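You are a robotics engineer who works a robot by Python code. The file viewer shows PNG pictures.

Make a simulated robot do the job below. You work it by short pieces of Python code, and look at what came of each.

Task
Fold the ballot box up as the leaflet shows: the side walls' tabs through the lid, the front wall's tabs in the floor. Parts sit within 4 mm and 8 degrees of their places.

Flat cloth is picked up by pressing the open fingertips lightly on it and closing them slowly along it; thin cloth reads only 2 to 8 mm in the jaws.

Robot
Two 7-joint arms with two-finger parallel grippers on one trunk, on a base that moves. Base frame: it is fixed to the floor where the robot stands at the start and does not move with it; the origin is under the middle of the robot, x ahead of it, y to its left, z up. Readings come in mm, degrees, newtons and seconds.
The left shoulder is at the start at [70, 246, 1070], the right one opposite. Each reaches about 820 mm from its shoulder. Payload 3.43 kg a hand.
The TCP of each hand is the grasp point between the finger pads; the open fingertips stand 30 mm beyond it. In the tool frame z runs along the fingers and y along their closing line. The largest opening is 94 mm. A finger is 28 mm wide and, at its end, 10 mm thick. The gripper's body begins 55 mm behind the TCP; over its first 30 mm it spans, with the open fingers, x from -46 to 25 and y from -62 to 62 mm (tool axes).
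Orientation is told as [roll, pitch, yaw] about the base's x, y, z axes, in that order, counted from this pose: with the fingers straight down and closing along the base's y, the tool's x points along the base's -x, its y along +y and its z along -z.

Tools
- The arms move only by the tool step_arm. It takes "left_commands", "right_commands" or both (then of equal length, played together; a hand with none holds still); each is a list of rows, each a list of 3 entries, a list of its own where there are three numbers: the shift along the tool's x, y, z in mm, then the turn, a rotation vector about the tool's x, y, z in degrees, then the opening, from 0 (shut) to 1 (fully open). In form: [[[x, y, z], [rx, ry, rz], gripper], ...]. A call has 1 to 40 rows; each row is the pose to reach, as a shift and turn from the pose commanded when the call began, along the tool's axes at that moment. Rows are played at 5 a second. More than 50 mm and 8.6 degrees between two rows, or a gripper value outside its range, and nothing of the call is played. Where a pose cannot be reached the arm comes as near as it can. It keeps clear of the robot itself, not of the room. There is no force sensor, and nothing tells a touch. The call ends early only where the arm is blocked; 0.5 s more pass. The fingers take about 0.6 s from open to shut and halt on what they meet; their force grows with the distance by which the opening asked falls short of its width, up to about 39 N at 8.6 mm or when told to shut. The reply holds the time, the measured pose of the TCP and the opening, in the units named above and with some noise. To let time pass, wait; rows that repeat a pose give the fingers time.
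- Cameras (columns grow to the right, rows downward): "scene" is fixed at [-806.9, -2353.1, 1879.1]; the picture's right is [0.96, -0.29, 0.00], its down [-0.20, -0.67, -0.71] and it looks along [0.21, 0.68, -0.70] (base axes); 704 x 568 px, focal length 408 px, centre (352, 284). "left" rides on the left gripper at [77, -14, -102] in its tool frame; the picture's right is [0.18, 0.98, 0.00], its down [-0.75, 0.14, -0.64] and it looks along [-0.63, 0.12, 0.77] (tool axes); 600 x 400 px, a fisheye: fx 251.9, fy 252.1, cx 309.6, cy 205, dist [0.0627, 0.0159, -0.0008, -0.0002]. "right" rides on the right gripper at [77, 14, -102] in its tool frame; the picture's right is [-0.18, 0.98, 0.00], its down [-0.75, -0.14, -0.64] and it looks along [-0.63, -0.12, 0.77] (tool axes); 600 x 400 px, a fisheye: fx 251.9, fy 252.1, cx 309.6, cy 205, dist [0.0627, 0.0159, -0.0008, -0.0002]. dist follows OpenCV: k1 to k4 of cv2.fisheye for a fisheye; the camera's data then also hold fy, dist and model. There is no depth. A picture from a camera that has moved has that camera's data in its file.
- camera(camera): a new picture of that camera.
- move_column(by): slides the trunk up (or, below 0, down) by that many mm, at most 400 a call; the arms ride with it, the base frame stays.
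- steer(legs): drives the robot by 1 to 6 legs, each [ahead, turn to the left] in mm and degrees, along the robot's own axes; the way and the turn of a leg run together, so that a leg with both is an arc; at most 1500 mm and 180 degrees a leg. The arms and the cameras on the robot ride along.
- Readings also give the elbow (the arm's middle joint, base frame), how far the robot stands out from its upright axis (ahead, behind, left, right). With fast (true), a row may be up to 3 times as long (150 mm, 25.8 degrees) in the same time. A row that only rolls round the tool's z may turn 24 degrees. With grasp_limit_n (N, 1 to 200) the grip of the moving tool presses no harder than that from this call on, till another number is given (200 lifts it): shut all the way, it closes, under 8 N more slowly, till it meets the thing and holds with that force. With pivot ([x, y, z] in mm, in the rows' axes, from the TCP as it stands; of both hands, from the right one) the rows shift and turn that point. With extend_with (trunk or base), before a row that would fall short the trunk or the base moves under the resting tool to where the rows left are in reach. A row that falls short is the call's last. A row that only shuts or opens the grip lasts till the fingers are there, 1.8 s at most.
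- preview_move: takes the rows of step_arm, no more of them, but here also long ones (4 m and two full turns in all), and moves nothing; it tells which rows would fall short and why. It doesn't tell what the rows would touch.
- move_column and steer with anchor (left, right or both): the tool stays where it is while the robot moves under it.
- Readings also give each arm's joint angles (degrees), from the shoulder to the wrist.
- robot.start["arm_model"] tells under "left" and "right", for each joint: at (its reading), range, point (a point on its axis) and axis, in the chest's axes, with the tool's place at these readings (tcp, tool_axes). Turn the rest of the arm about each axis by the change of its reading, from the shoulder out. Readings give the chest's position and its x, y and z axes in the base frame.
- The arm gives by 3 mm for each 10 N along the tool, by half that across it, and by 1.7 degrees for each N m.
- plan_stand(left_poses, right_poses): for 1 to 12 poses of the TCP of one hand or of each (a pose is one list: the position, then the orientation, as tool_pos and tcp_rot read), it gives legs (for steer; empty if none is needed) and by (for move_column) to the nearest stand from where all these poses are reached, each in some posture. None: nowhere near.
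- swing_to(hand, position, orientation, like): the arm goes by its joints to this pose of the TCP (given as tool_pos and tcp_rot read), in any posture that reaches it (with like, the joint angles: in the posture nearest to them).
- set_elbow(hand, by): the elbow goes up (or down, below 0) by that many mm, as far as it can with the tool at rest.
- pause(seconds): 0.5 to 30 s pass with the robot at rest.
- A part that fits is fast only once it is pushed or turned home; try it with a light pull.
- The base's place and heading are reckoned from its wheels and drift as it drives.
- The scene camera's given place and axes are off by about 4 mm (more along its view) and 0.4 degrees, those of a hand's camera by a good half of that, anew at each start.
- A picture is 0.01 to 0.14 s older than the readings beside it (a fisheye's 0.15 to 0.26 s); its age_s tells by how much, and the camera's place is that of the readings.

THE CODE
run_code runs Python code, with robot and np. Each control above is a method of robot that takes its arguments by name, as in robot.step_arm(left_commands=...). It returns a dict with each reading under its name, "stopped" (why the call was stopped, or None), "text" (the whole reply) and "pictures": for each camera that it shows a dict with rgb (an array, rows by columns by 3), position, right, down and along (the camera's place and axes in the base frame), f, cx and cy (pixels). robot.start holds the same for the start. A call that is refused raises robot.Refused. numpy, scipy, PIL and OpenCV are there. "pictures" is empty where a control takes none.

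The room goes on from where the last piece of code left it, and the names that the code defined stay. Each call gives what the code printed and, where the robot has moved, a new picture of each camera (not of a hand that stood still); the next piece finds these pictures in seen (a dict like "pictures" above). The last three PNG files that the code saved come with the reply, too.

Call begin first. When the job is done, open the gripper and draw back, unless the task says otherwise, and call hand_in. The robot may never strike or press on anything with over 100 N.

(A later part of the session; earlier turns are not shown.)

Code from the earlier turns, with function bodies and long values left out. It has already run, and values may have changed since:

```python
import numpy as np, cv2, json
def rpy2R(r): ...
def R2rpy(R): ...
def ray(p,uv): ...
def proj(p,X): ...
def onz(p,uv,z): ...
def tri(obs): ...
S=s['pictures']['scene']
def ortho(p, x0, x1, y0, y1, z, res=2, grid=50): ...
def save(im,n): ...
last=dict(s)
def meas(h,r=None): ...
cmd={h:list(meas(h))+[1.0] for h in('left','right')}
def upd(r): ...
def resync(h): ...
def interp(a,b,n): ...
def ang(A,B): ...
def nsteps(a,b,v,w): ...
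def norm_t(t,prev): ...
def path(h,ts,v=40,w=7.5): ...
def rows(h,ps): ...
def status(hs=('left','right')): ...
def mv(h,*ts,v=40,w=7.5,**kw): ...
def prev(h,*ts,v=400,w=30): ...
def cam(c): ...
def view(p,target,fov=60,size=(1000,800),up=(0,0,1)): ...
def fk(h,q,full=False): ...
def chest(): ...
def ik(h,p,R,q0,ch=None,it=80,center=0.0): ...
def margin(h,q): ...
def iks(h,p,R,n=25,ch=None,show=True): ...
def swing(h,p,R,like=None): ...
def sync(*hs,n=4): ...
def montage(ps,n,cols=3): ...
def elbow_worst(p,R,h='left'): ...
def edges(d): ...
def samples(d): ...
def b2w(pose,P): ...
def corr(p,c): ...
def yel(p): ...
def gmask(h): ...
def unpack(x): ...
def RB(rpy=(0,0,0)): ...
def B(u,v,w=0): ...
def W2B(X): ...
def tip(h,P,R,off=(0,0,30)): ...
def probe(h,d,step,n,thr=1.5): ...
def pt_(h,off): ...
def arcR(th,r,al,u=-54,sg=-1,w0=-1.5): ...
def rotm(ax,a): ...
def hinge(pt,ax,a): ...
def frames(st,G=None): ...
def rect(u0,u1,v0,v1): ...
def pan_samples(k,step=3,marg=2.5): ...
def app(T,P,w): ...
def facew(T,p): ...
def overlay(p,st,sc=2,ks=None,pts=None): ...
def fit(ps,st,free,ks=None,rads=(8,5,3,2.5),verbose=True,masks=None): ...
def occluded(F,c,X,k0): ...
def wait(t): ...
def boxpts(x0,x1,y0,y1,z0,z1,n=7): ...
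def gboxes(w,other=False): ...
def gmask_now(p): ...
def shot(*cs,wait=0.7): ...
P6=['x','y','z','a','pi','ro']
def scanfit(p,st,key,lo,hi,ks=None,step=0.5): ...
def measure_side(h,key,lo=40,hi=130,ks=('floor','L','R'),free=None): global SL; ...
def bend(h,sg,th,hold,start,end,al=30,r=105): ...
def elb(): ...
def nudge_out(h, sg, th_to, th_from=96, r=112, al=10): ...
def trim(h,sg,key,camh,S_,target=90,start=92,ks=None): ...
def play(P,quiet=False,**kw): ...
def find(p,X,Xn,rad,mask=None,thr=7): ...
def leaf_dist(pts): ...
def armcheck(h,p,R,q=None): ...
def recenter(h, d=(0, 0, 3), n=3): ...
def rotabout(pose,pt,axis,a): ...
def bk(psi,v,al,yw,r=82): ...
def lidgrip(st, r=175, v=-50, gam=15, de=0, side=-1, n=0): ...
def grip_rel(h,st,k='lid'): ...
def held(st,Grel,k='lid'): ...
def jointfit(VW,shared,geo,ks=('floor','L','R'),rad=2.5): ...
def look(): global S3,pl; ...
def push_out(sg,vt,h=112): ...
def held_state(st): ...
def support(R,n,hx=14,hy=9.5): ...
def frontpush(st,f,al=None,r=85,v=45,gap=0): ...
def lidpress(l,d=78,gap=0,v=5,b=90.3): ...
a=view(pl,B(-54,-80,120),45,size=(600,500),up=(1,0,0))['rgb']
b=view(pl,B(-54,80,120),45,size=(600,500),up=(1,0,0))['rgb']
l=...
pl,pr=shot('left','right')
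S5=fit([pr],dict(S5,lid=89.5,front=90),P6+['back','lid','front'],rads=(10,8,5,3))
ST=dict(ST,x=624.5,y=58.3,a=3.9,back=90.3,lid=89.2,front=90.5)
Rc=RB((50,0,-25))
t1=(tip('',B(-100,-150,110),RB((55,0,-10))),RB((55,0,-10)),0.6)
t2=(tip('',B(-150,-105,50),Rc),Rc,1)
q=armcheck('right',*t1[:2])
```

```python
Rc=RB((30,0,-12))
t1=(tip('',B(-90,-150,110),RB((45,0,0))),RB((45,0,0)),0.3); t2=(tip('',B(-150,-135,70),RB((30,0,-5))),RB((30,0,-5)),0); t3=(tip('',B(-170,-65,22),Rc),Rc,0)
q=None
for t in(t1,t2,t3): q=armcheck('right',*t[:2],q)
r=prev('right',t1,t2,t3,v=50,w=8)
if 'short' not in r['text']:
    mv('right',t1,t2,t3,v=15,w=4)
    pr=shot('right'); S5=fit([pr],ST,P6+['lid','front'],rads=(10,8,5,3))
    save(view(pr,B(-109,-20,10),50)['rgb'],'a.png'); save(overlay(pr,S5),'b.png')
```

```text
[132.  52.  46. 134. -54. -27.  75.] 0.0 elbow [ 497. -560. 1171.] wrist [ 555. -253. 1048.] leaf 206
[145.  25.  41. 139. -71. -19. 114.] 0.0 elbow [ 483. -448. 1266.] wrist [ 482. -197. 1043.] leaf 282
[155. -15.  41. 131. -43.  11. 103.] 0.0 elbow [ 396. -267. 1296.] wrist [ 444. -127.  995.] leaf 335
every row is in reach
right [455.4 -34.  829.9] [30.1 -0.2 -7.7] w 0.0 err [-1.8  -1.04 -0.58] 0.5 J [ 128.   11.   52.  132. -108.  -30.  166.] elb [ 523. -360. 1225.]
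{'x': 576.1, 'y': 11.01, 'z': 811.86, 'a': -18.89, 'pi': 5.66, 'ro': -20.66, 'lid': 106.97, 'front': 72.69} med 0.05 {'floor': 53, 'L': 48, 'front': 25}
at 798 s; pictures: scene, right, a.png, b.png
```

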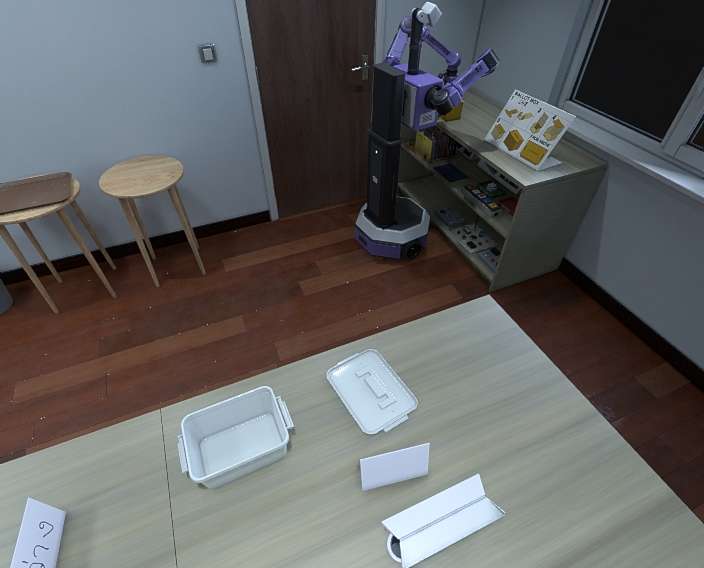

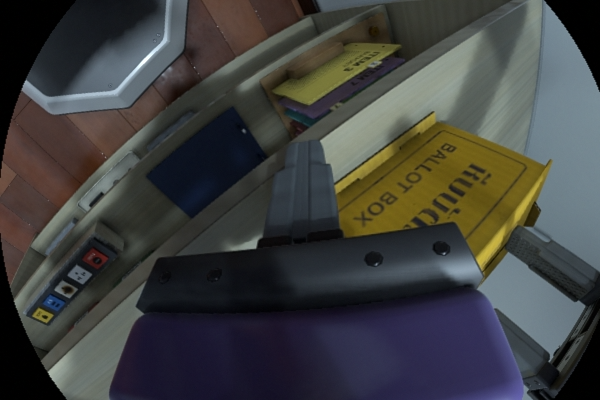

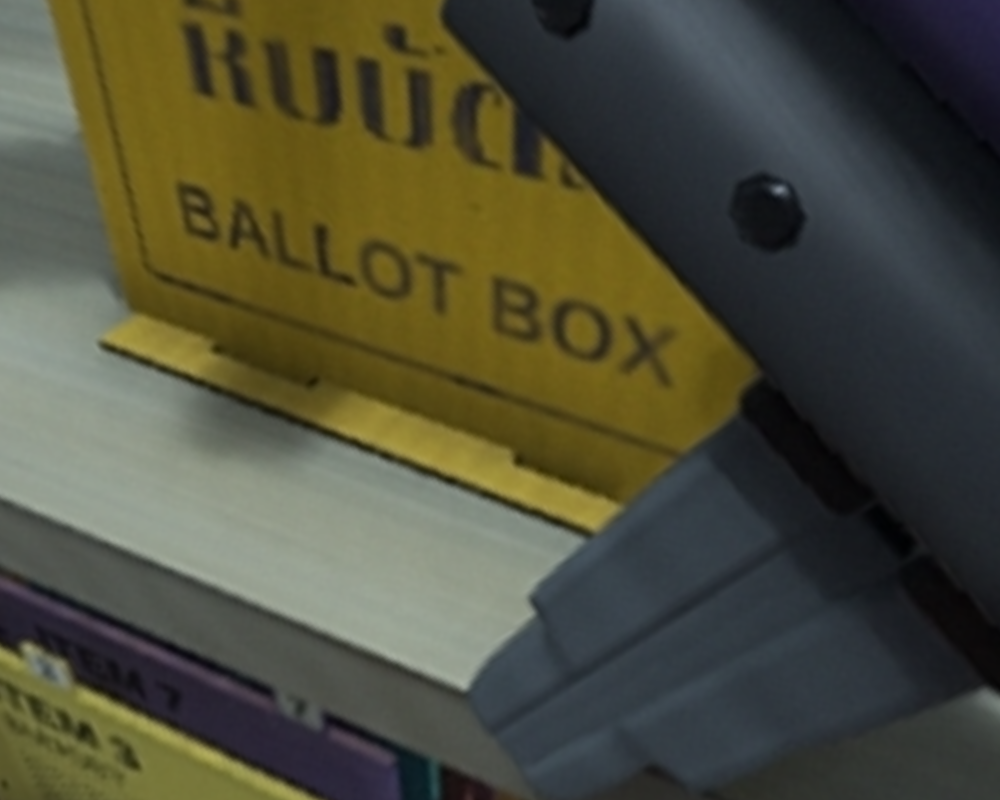

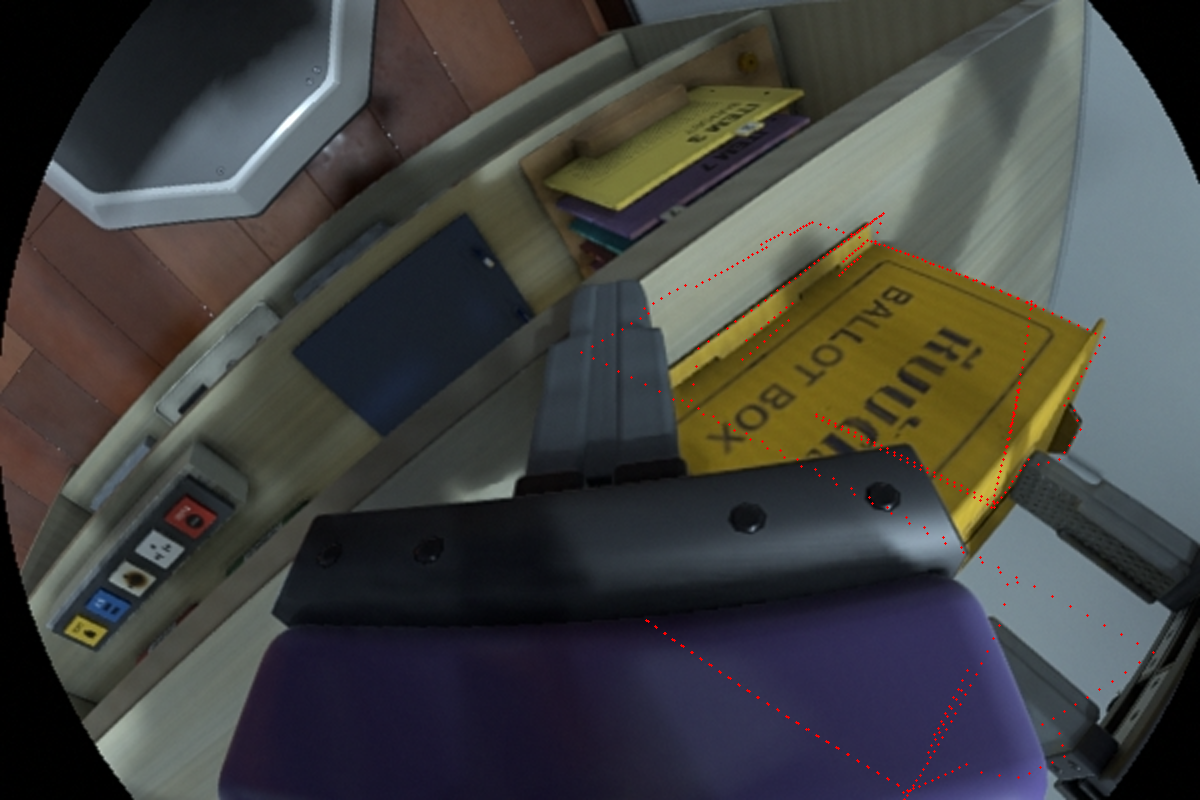

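```python
wait(20)
pr0=shot('right')
P=cmd['left'][0].copy()
mv('left',(P+[0,0,9],),v=1.5)
pl,pr=shot('left','right')
print(pt_('left',(14,0,30)))
save(np.hstack([view(p,B(-109,0,60),70,size=(700,700))['rgb'] for p in(pr0,pr)]),'a.png')
```

```text
left [561.9  59.2 931.7] [-0.1 -0.1  3.7] w 60.9 err [ 0.36 -0.55  0.91] 0.2 J [145.  22.  38. 110. -24. -70.  59.] elb [ 306.  220. 1274.]
[-76.44   5.16 119.18]
at 822 s; pictures: scene, left, a.png
```

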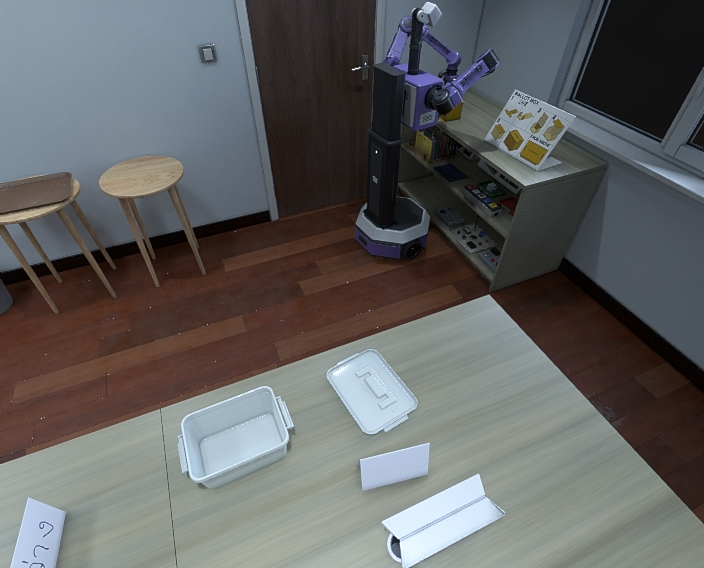

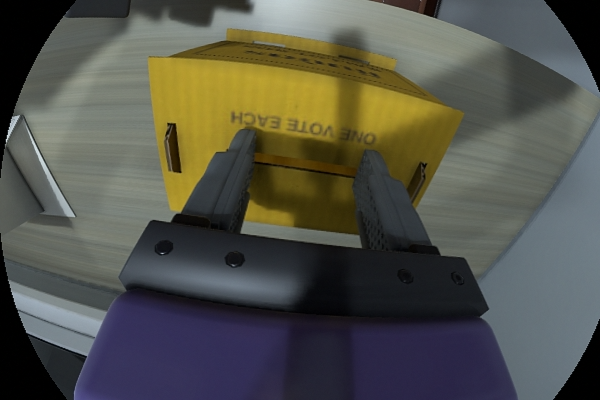

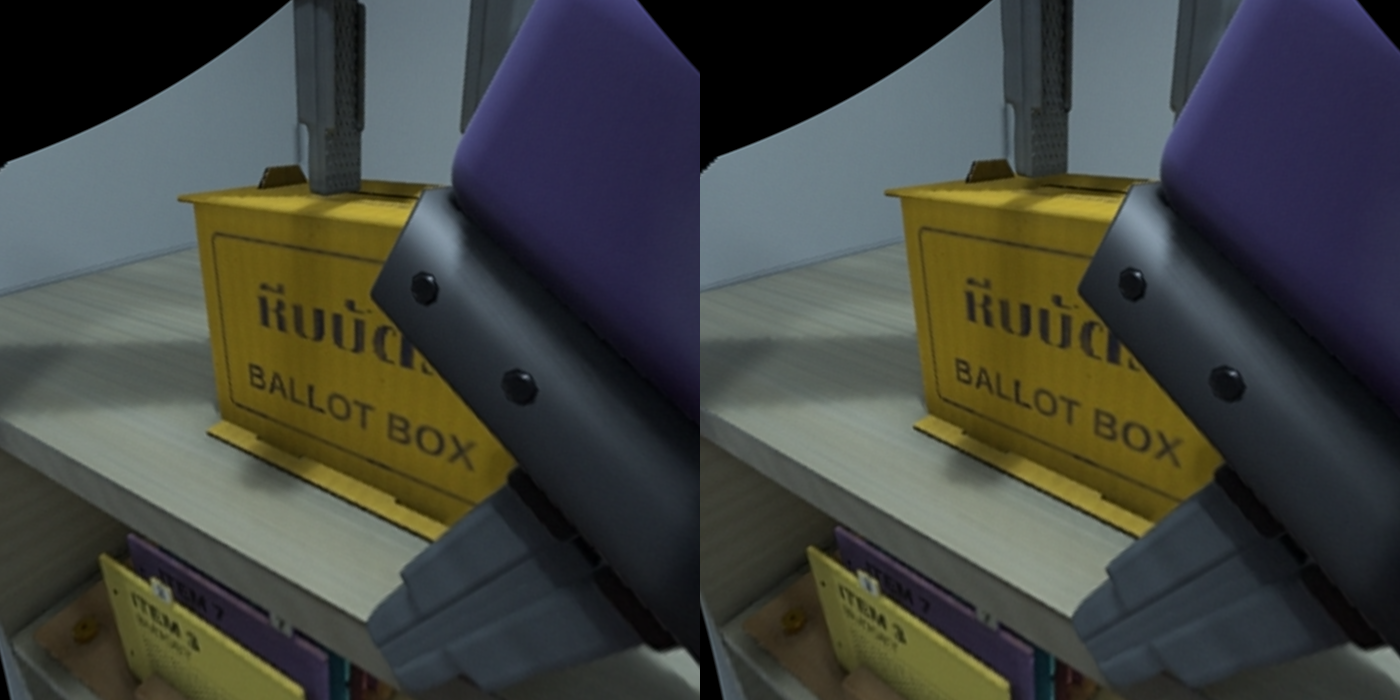

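```python
mv('left',(cmd['left'][0]+[0,0,45],),(tip('',B(-115,110,165),RB((-15,-5,0))),RB((-15,-5,0)),0),v=15,w=4); print(elb())
mv('right',t2,(tip('',B(-120,-150,120),RB((28,0,0))),RB((28,0,0)),0),v=15,w=4)
pl0,pr0=shot('left','right')
wait(30)
pl,pr=shot('left','right')
for a_,b_ in((pl0,pr0),(pl,pr)):
    S6=fit([a_,b_],ST,['x','y','z','a'],rads=(6,4,3))
    for p in(a_,b_): S7=fit([p],S6,P6+['back','lid'],rads=(4,3))
save(view(pl,B(-60,0,60),65)['rgb'],'a.png'); save(view(pr,B(-60,0,60),65)['rgb'],'b.png')
save(np.vstack([overlay(pl,S6),overlay(pr,S6)]),'c.png')
```

```text
left [500.4 167.4 977.2] [-14.9  -5.3   3.9] w 0.1 err [ 1.16 -0.4   0.83] 0.3 J [160.  61.  30. 121. -28. -83.  51.] elb [ 167.  338. 1195.]
46
right [ 517.4 -114.4  929. ] [28.   0.1  4.2] w 0.0 err [ 1.46 -0.83  0.01] 0.3 J [140.  40.  50. 134. -49. -43.  94.] elb [ 495. -510. 1226.]
{'x': 625.48, 'y': 57.2, 'z': 782.09, 'a': 3.89} med 0.22 {'floor': 152, 'R': 60, 'lid': 135, 'front': 155, 'L': 8, 'back': 13}
{'x': 624.6, 'y': 57.0, 'z': 782.8, 'a': 3.81, 'pi': -0.73, 'ro': -0.23, 'back': 89.42, 'lid': 89.96} med 0.1 {'floor': 78, 'L': 10, 'R': 8, 'lid': 50, 'front': 83}
{'x': 625.38, 'y': 57.12, 'z': 782.28, 'a': 3.86, 'pi': 0.05, 'ro': -0.02, 'back': 90.11, 'lid': 89.58} med 0.14 {'floor': 76, 'L': 8, 'R': 52, 'back': 13, 'lid': 86, 'front': 74}
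{'x': 625.44, 'y': 57.21, 'z': 782.07, 'a': 3.89} med 0.24 {'floor': 152, 'R': 60, 'lid': 137, 'front': 153, 'L': 7, 'back': 13}
{'x': 624.75, 'y': 56.68, 'z': 782.71, 'a': 3.76, 'pi': -0.99, 'ro': -0.29, 'back': 89.18, 'lid': 90.02} med 0.12 {'floor': 78, 'L': 2, 'R': 7, 'lid': 49, 'front': 82}
{'x': 625.33, 'y': 57.11, 'z': 782.24, 'a': 3.86, 'pi': 0.06, 'ro': -0.02, 'back': 90.11, 'lid': 89.56} med 0.14 {'floor': 76, 'L': 7, 'R': 53, 'back': 13, 'lid': 86, 'front': 72}
at 860 s; pictures: scene, right, left, a.png, b.png, c.png
```

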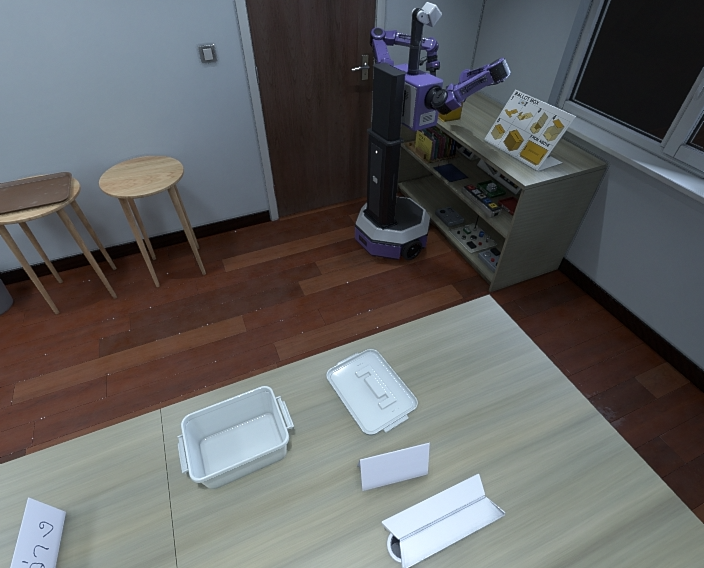

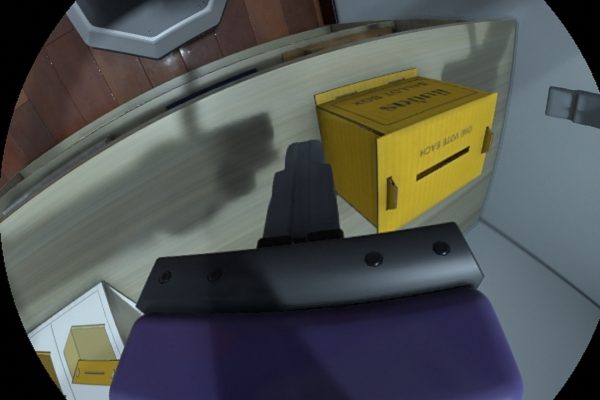

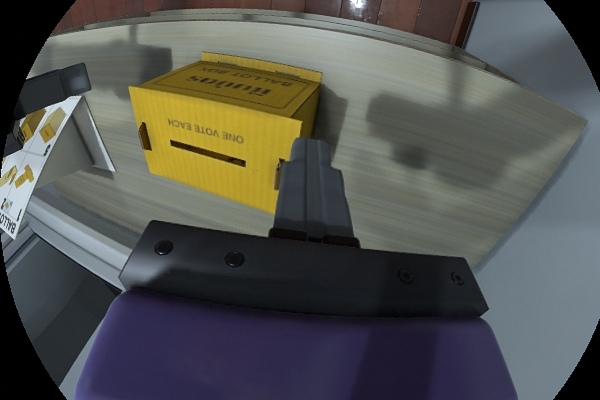

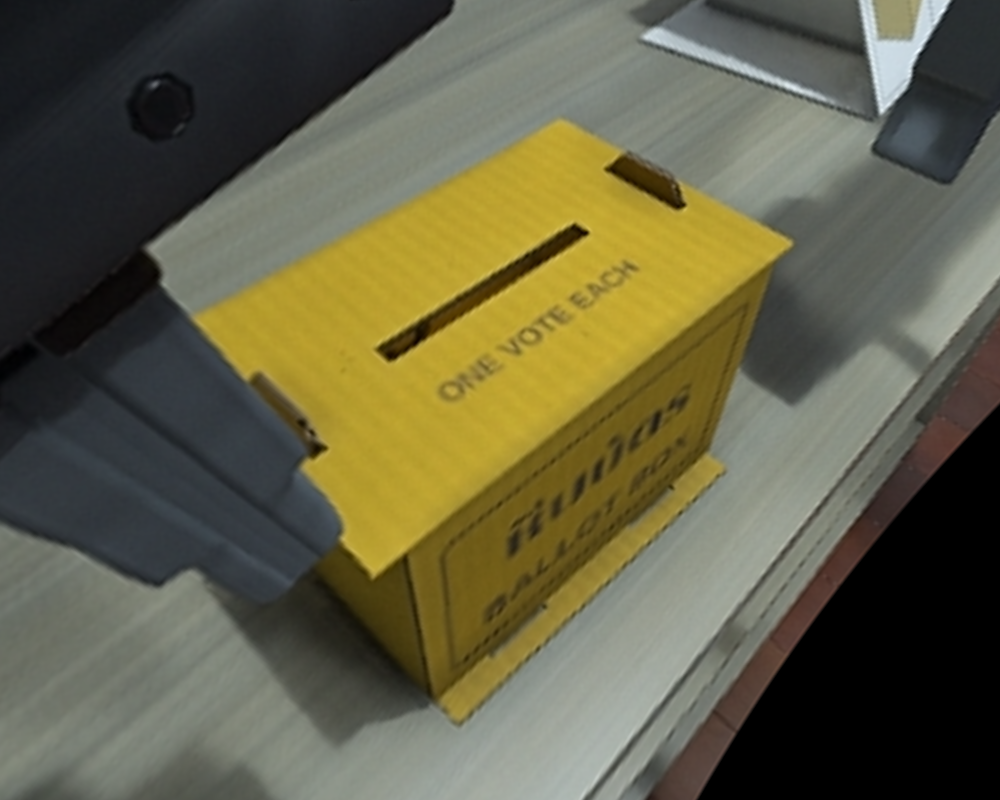

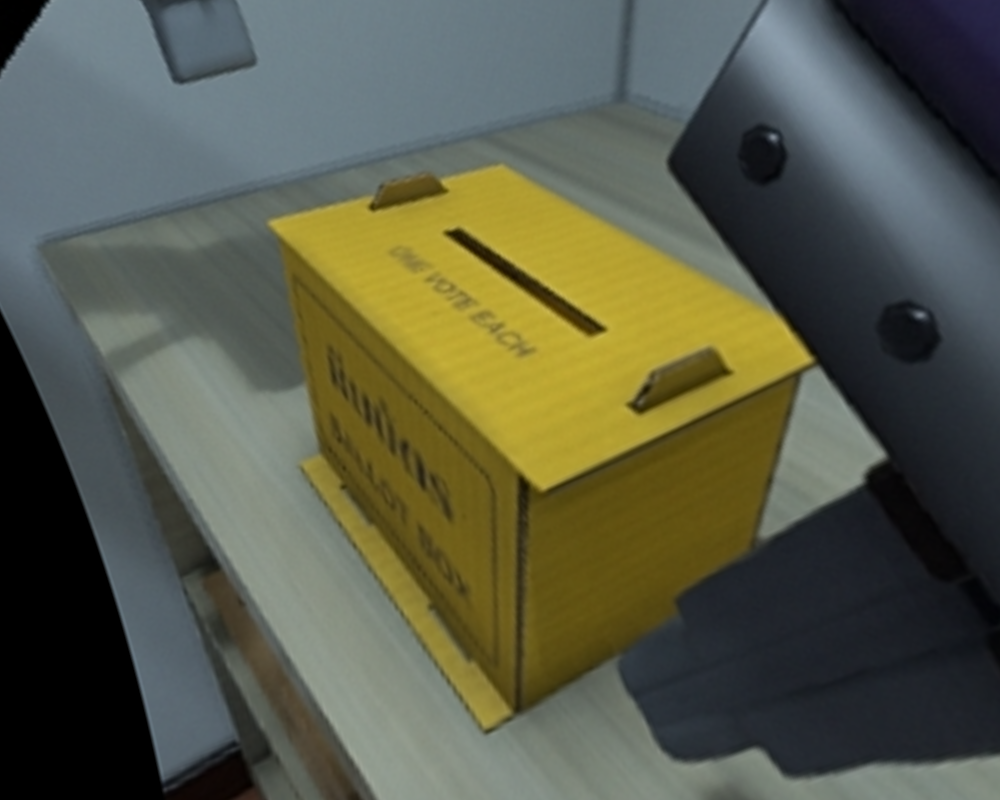

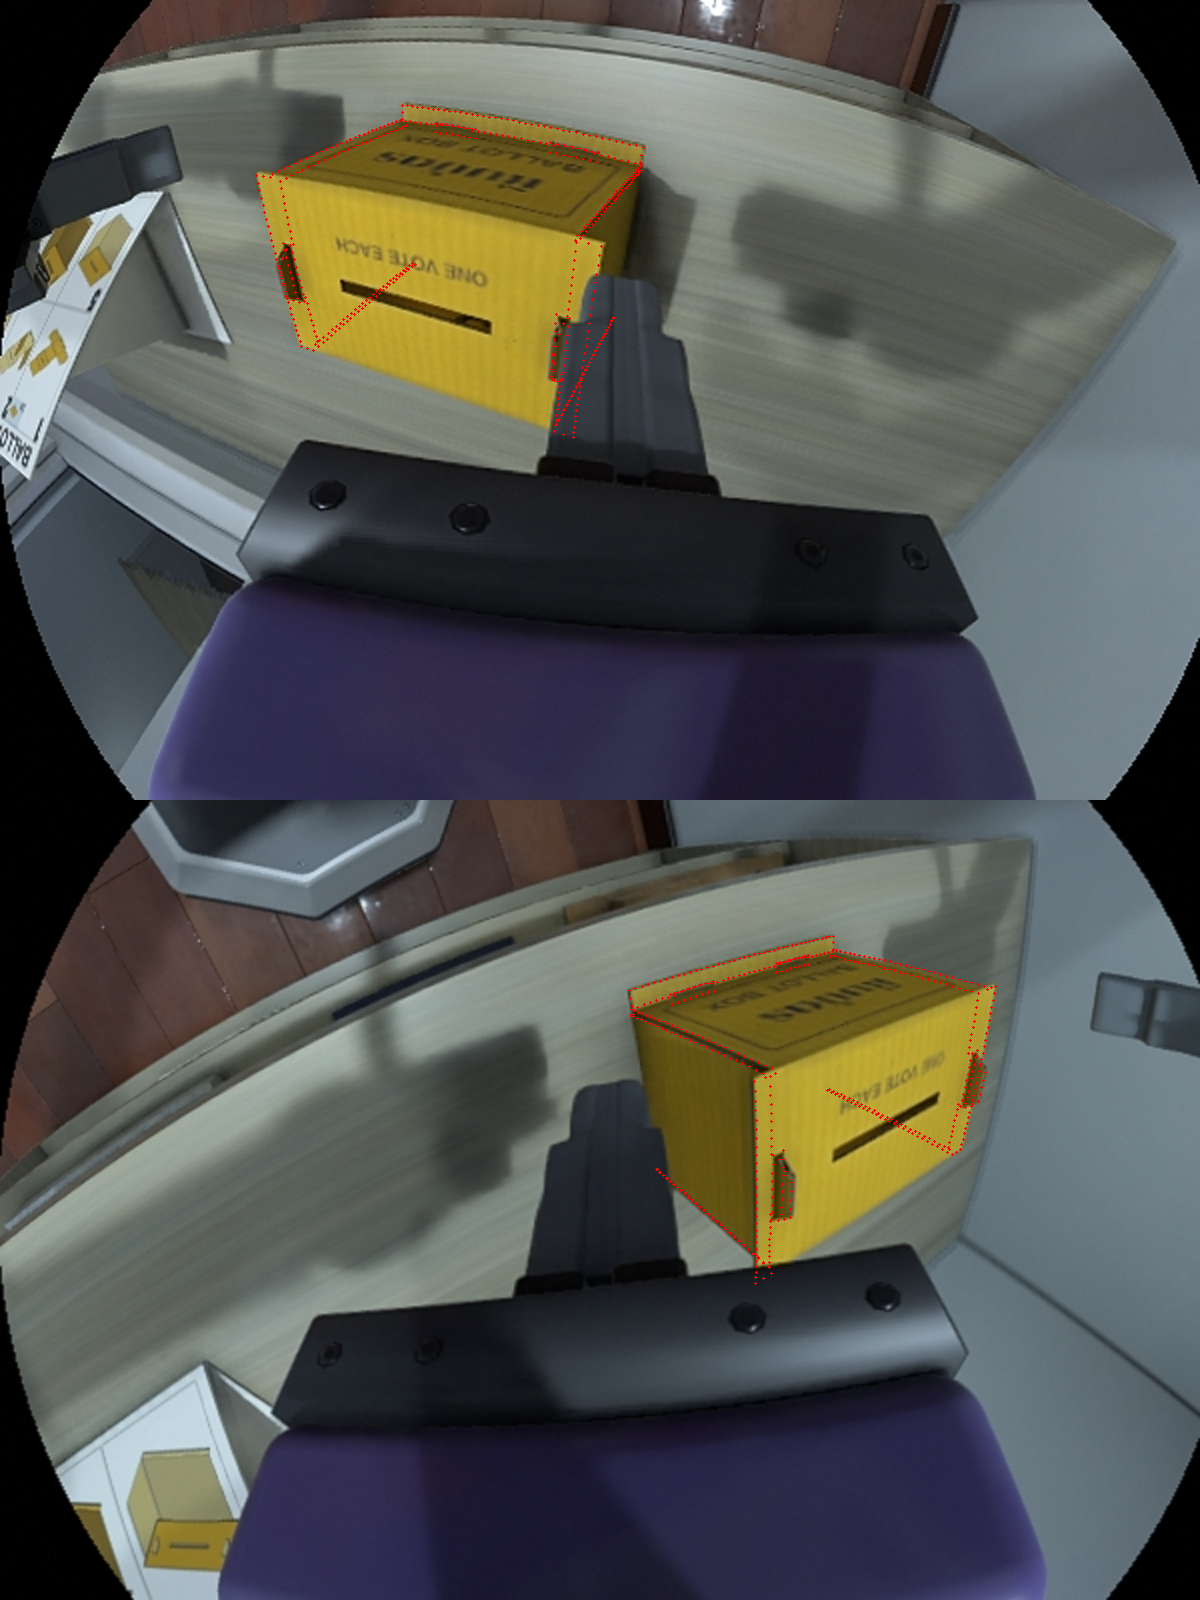

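```python
mv('left',([560,185,1040],RB((0,0,0)),1),v=15,w=4); print(elb())
mv('right',([540,-170,1000],RB((10,0,0)),1),v=15,w=4)
wait(10)
pl,pr,sc=shot('left','right','scene')
S6=fit([pl,pr],S6,['x','y','z','a','back','lid','front'],rads=(4,3))
save(np.hstack([cv2.resize(i['rgb'][60:200,400:620],None,fx=3,fy=3,interpolation=cv2.INTER_CUBIC) for i in(S,sc)]),'a.png')
save(view(pr,B(-60,0,60),50)['rgb'],'b.png')
```

```text
left [ 560.2  185.6 1040.9] [ 0.  -0.1  3.8] w 94.0 err [0.2 0.6 0.9] 0.1 J [153.  40.  38. 100. -17. -99.  54.] elb [ 239.  281. 1255.]
110
right [ 539.8 -171.6 1000.2] [10.1  0.   4.1] w 94.2 err [-0.2 -1.6  0.2] 0.2 J [152.  40.  52. 126. -24. -76.  95.] elb [ 457. -521. 1259.]
{'x': 623.93, 'y': 57.81, 'z': 783.86, 'a': 3.77, 'back': 90.25, 'lid': 89.24, 'front': 91.25} med 0.22 {'floor': 154, 'L': 12, 'R': 34, 'lid': 194, 'front': 81}
at 874 s; pictures: scene, right, left, a.png, b.png
```

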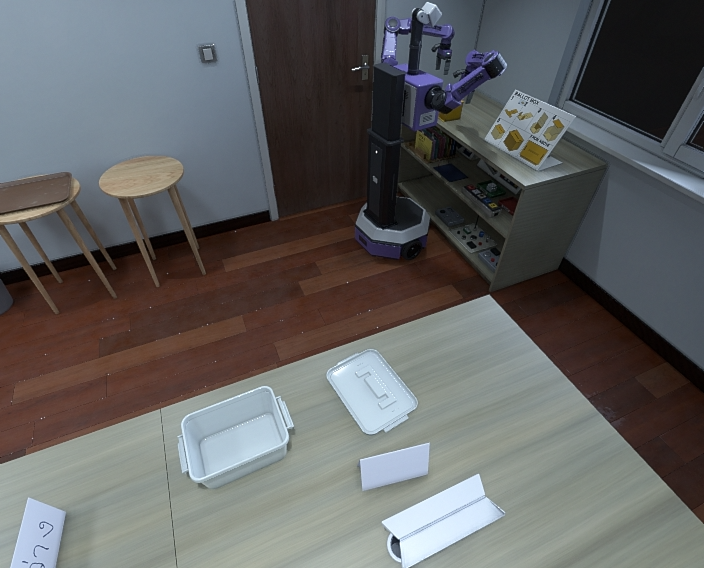

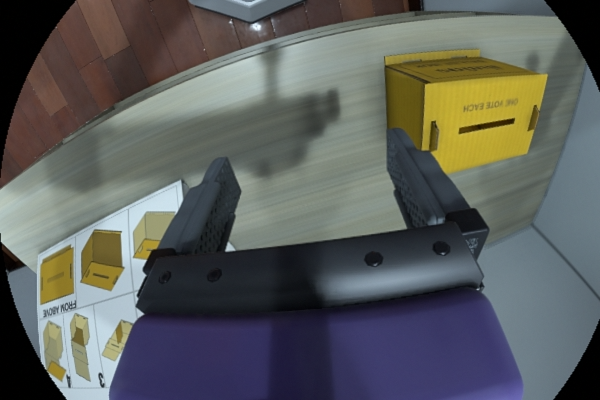

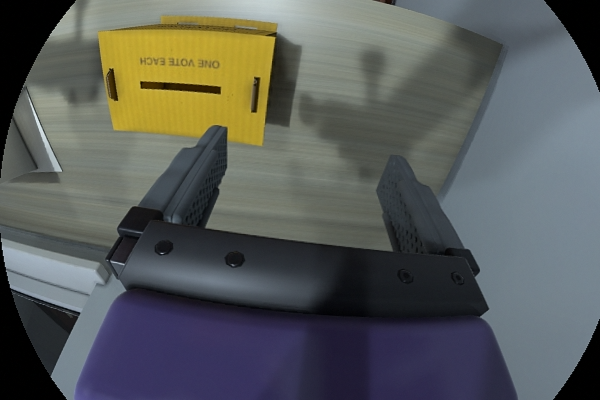

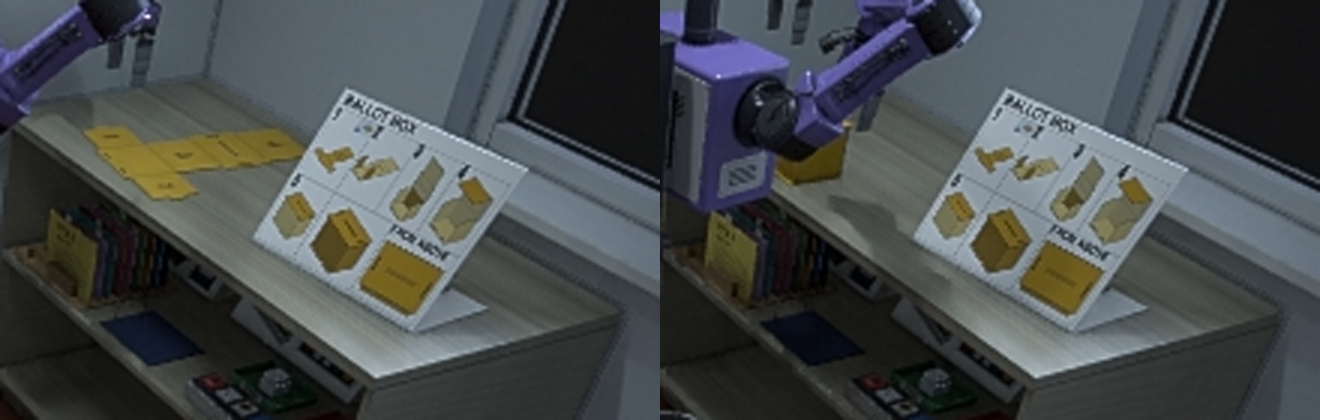

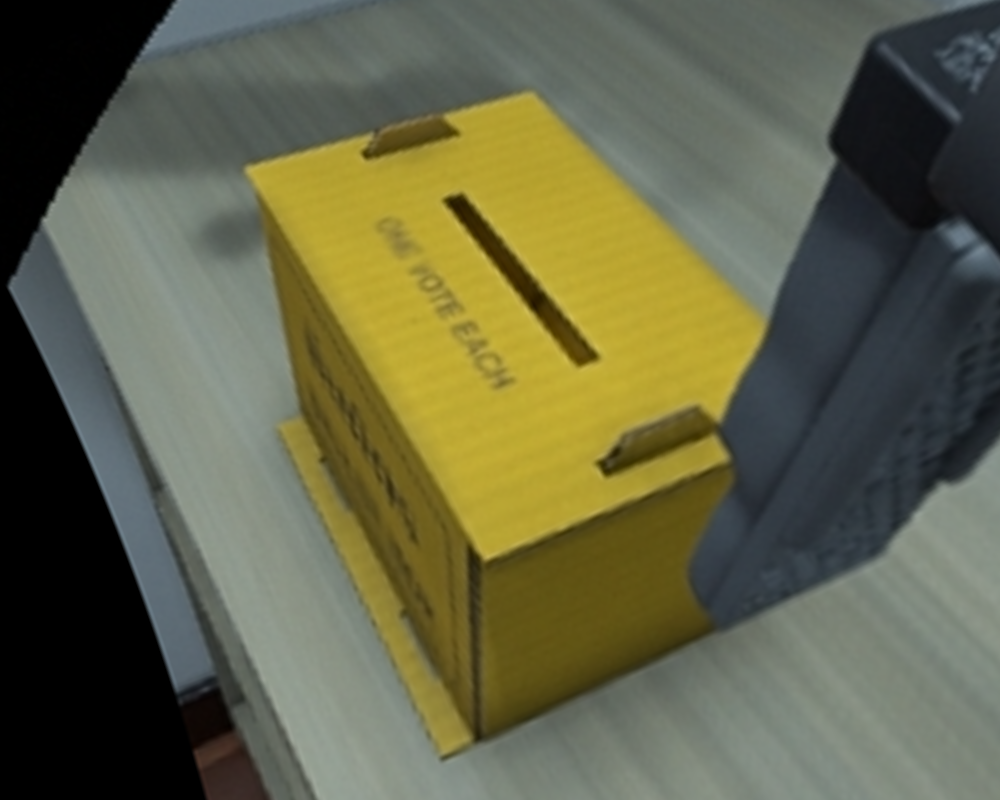

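Request:
hand_in()

```text
Handed in.
```

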